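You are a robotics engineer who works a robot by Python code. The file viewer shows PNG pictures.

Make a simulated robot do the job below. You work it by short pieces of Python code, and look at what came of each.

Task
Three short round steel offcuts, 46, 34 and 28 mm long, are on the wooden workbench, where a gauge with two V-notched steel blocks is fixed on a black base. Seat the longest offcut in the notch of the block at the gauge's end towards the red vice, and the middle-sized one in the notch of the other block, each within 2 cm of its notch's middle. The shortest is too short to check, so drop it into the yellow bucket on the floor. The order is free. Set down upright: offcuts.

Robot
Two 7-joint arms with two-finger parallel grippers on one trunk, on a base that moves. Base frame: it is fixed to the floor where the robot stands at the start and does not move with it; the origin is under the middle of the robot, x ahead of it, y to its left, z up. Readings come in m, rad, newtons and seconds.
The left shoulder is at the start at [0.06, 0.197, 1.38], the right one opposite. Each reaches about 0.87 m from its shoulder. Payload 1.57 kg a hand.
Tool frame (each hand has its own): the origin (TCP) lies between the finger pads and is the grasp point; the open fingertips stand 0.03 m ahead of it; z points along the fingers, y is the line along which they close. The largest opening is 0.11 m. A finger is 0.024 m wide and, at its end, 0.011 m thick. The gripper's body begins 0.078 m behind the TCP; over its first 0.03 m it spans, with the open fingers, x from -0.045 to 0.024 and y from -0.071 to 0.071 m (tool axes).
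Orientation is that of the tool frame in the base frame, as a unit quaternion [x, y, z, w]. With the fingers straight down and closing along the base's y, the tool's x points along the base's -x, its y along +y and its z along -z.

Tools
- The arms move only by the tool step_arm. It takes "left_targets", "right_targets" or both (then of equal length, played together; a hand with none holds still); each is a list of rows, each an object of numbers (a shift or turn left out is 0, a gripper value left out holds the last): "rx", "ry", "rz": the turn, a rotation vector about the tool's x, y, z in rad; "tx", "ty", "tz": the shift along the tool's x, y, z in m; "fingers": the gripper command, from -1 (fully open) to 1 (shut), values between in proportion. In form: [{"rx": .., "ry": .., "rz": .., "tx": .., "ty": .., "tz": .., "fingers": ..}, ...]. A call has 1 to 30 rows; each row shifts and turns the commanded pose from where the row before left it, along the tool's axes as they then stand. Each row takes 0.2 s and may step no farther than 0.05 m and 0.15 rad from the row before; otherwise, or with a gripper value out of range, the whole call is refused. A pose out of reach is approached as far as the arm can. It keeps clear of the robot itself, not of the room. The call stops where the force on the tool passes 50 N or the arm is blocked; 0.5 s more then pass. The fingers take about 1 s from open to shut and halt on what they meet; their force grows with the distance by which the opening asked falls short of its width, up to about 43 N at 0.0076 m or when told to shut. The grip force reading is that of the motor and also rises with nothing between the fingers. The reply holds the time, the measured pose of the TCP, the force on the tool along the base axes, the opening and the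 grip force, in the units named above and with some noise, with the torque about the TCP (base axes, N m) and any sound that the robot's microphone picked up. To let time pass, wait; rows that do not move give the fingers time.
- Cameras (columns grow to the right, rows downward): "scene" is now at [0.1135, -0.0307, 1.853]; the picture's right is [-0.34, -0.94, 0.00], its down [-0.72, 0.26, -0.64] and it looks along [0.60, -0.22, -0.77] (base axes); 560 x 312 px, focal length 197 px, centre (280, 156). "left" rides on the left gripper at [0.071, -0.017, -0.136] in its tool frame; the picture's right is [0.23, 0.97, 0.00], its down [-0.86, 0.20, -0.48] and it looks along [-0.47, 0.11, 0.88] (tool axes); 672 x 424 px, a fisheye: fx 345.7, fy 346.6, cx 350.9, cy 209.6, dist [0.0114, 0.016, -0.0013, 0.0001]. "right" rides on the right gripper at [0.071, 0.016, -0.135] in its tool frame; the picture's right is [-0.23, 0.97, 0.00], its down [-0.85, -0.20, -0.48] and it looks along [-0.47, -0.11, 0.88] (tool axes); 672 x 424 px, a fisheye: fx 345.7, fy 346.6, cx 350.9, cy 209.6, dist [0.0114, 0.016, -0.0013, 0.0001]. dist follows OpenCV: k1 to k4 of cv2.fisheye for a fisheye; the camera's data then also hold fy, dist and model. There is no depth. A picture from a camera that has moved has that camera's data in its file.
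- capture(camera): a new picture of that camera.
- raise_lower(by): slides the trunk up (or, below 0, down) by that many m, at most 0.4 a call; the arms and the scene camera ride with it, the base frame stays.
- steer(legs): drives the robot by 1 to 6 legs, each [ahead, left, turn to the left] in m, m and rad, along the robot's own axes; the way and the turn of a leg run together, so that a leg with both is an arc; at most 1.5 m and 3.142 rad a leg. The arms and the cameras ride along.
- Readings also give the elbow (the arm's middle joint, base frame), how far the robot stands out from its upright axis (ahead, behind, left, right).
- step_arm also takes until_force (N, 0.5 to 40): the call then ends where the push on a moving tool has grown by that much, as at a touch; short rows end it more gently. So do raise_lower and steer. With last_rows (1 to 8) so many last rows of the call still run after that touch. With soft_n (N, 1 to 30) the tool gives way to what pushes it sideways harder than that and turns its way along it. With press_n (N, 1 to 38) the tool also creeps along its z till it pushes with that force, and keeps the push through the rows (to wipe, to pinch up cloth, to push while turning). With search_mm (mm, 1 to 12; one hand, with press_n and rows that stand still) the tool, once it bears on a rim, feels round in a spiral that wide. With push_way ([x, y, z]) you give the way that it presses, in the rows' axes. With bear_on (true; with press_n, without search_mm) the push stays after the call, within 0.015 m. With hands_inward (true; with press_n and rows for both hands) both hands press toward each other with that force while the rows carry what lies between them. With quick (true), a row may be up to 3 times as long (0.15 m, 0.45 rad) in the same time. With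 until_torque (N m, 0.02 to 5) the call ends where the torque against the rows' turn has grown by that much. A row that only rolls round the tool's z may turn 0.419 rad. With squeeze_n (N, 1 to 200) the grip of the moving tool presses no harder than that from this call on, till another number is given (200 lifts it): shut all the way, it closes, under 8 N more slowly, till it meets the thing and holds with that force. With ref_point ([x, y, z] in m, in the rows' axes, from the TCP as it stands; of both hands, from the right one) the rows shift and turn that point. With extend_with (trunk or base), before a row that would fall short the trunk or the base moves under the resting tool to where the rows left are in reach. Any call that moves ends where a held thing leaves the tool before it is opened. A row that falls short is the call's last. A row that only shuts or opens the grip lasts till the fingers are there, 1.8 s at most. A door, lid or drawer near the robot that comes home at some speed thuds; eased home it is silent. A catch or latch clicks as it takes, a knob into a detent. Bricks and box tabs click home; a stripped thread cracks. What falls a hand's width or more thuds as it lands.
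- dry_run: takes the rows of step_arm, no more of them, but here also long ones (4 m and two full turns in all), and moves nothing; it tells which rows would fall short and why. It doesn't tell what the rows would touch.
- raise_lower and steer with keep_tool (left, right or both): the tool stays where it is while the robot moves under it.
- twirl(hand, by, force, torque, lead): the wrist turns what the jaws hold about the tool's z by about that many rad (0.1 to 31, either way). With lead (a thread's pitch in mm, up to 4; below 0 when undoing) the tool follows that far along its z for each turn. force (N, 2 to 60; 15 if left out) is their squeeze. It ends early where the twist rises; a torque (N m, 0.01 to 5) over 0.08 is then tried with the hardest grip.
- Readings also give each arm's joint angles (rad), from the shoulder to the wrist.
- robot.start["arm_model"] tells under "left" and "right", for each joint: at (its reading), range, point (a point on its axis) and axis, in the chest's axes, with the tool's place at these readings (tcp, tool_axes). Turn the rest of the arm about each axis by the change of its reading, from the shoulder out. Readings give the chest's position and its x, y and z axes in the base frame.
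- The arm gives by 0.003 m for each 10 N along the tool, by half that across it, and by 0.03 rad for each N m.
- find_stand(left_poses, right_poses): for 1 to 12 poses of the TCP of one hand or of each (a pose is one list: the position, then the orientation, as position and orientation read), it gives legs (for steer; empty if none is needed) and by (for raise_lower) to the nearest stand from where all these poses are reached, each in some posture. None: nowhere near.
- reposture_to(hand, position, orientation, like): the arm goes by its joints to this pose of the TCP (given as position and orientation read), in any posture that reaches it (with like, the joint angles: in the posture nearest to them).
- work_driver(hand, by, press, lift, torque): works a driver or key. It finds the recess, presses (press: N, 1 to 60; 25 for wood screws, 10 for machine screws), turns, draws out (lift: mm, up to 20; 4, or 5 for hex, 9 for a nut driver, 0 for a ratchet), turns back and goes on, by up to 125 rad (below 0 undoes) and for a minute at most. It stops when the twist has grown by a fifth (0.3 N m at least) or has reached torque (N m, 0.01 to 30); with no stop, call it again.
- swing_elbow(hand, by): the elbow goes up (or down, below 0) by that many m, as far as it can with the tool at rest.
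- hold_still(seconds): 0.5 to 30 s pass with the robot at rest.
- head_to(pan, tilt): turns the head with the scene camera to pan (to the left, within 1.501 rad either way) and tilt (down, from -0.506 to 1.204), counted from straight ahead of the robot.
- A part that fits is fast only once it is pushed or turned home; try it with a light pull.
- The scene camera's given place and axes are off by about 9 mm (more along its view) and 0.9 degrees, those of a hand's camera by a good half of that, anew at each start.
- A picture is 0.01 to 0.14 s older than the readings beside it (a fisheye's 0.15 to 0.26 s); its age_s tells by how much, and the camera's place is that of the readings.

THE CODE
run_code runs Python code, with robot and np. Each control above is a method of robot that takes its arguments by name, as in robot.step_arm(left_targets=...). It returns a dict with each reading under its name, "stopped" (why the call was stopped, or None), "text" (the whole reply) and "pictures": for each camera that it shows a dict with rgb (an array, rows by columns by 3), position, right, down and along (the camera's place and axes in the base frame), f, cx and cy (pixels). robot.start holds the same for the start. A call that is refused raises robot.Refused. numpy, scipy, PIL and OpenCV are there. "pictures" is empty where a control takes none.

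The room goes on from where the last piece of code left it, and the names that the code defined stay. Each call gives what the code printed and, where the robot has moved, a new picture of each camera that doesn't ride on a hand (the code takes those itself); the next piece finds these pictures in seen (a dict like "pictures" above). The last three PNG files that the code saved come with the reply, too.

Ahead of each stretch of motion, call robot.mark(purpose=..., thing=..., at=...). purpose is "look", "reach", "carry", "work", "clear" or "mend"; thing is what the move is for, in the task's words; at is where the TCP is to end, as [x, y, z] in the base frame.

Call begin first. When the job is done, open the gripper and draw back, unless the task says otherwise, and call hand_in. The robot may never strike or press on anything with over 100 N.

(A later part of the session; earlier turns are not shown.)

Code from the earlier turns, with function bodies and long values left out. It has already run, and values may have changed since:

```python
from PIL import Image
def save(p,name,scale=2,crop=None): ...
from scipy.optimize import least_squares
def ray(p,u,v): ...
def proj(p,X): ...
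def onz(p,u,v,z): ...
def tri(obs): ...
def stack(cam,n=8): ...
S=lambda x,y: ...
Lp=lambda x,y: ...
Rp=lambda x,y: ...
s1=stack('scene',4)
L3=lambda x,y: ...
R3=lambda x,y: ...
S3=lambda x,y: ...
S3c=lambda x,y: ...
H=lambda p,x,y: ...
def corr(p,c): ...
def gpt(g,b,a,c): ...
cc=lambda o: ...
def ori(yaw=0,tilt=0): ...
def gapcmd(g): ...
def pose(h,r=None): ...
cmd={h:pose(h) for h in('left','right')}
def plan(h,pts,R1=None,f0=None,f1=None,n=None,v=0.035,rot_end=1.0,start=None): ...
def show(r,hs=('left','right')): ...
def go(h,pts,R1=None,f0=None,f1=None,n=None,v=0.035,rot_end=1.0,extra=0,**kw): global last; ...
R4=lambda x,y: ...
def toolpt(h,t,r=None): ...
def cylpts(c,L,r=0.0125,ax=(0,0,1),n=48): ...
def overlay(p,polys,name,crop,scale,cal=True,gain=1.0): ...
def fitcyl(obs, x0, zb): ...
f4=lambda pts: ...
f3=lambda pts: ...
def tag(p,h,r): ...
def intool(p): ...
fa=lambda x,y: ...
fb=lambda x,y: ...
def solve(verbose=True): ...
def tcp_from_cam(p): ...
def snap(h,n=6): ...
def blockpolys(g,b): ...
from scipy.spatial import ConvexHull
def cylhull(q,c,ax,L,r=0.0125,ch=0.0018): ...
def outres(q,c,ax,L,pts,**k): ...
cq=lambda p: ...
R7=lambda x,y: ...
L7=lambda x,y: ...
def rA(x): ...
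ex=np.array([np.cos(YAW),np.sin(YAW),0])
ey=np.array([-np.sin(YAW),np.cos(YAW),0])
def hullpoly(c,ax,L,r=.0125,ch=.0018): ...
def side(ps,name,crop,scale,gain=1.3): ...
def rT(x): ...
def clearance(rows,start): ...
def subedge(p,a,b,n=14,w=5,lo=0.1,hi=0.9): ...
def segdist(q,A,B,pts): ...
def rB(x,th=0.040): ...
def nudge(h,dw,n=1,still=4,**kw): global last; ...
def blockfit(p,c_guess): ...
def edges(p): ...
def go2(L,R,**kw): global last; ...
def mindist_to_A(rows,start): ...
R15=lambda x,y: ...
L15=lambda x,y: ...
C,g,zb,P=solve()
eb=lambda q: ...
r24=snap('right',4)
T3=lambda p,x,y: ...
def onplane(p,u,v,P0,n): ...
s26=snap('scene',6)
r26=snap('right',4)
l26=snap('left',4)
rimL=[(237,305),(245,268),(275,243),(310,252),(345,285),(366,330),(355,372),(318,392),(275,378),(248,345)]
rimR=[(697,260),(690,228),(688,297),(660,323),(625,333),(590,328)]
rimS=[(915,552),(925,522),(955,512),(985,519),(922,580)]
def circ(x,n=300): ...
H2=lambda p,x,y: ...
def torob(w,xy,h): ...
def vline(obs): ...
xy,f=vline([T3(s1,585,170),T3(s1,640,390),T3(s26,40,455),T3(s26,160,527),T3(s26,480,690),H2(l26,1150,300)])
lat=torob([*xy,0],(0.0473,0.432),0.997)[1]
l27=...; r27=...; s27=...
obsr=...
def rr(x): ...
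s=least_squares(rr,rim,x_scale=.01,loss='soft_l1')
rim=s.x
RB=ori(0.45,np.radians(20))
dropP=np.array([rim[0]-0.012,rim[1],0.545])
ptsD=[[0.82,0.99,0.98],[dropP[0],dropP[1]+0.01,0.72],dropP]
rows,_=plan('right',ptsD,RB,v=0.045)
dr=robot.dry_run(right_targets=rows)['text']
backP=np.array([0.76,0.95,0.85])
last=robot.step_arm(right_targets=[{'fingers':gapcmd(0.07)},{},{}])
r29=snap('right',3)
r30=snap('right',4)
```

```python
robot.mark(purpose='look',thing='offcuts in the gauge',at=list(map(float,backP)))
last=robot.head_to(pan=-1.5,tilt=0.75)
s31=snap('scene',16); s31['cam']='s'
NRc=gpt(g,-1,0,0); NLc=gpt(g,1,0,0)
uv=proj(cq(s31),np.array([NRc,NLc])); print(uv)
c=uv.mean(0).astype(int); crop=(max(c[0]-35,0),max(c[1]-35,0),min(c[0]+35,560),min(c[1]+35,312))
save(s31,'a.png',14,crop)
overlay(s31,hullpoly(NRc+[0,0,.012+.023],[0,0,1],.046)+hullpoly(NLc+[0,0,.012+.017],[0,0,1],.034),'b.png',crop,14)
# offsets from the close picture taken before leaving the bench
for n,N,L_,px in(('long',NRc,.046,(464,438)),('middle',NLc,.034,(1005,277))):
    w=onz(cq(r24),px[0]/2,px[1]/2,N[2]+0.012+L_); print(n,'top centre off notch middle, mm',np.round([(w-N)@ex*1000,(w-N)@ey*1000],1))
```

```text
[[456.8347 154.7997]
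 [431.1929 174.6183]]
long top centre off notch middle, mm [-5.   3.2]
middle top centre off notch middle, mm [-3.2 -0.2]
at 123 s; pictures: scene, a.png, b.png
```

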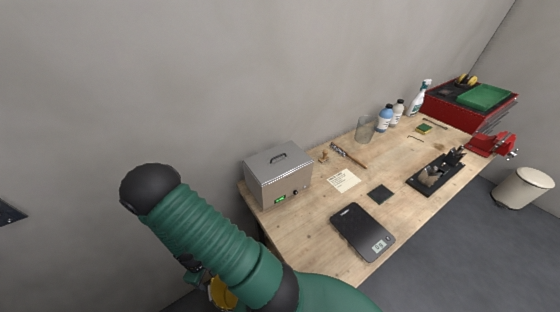

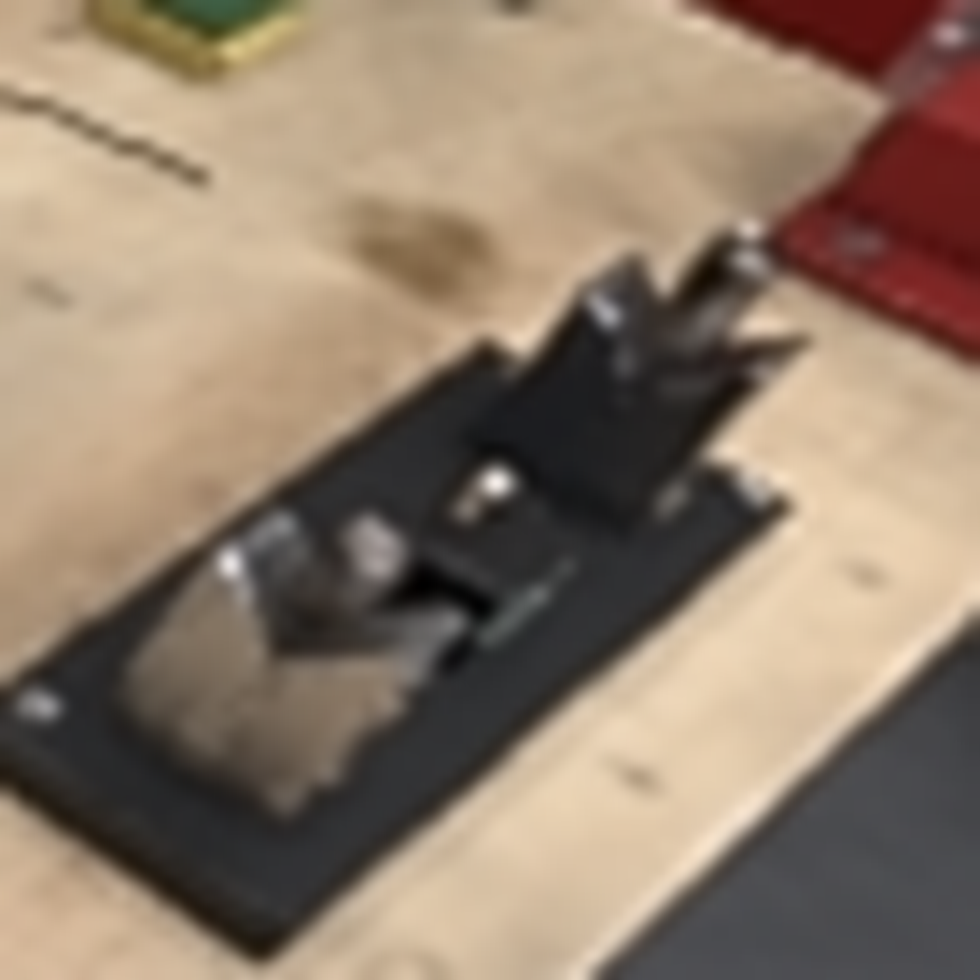

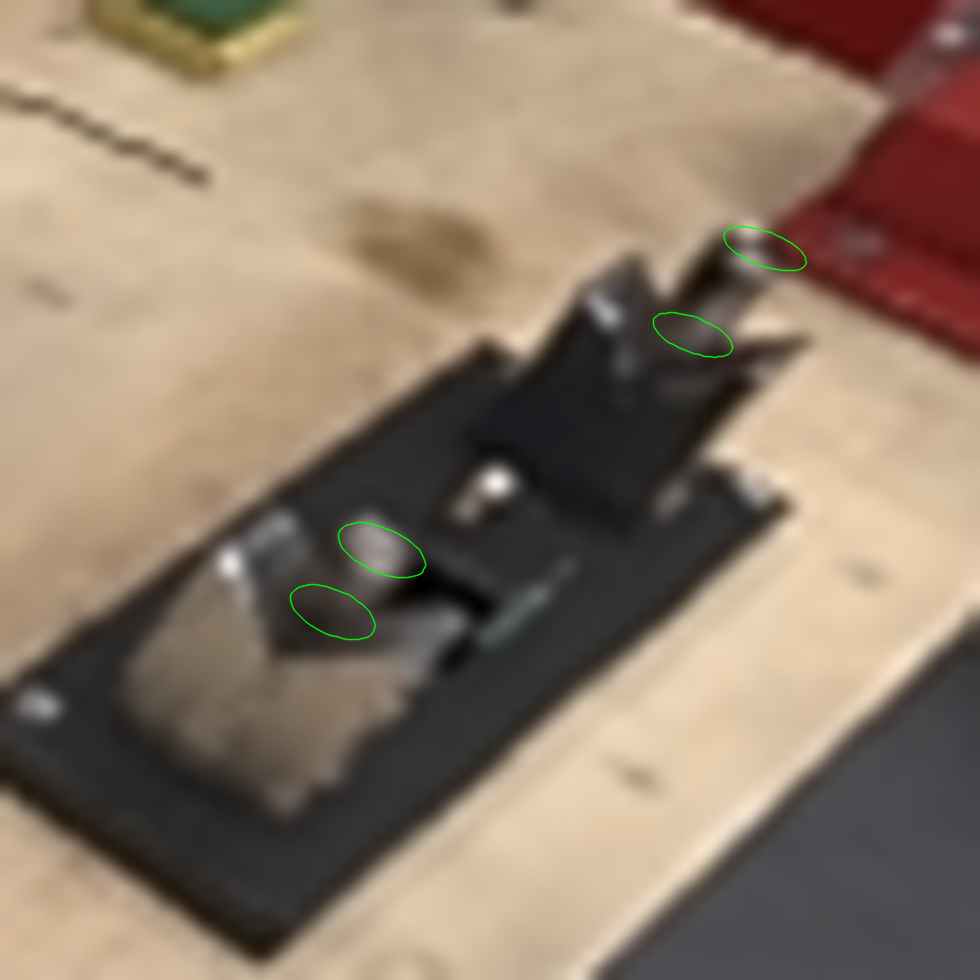

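Request:
hand_in()

```text
Handed in.
```

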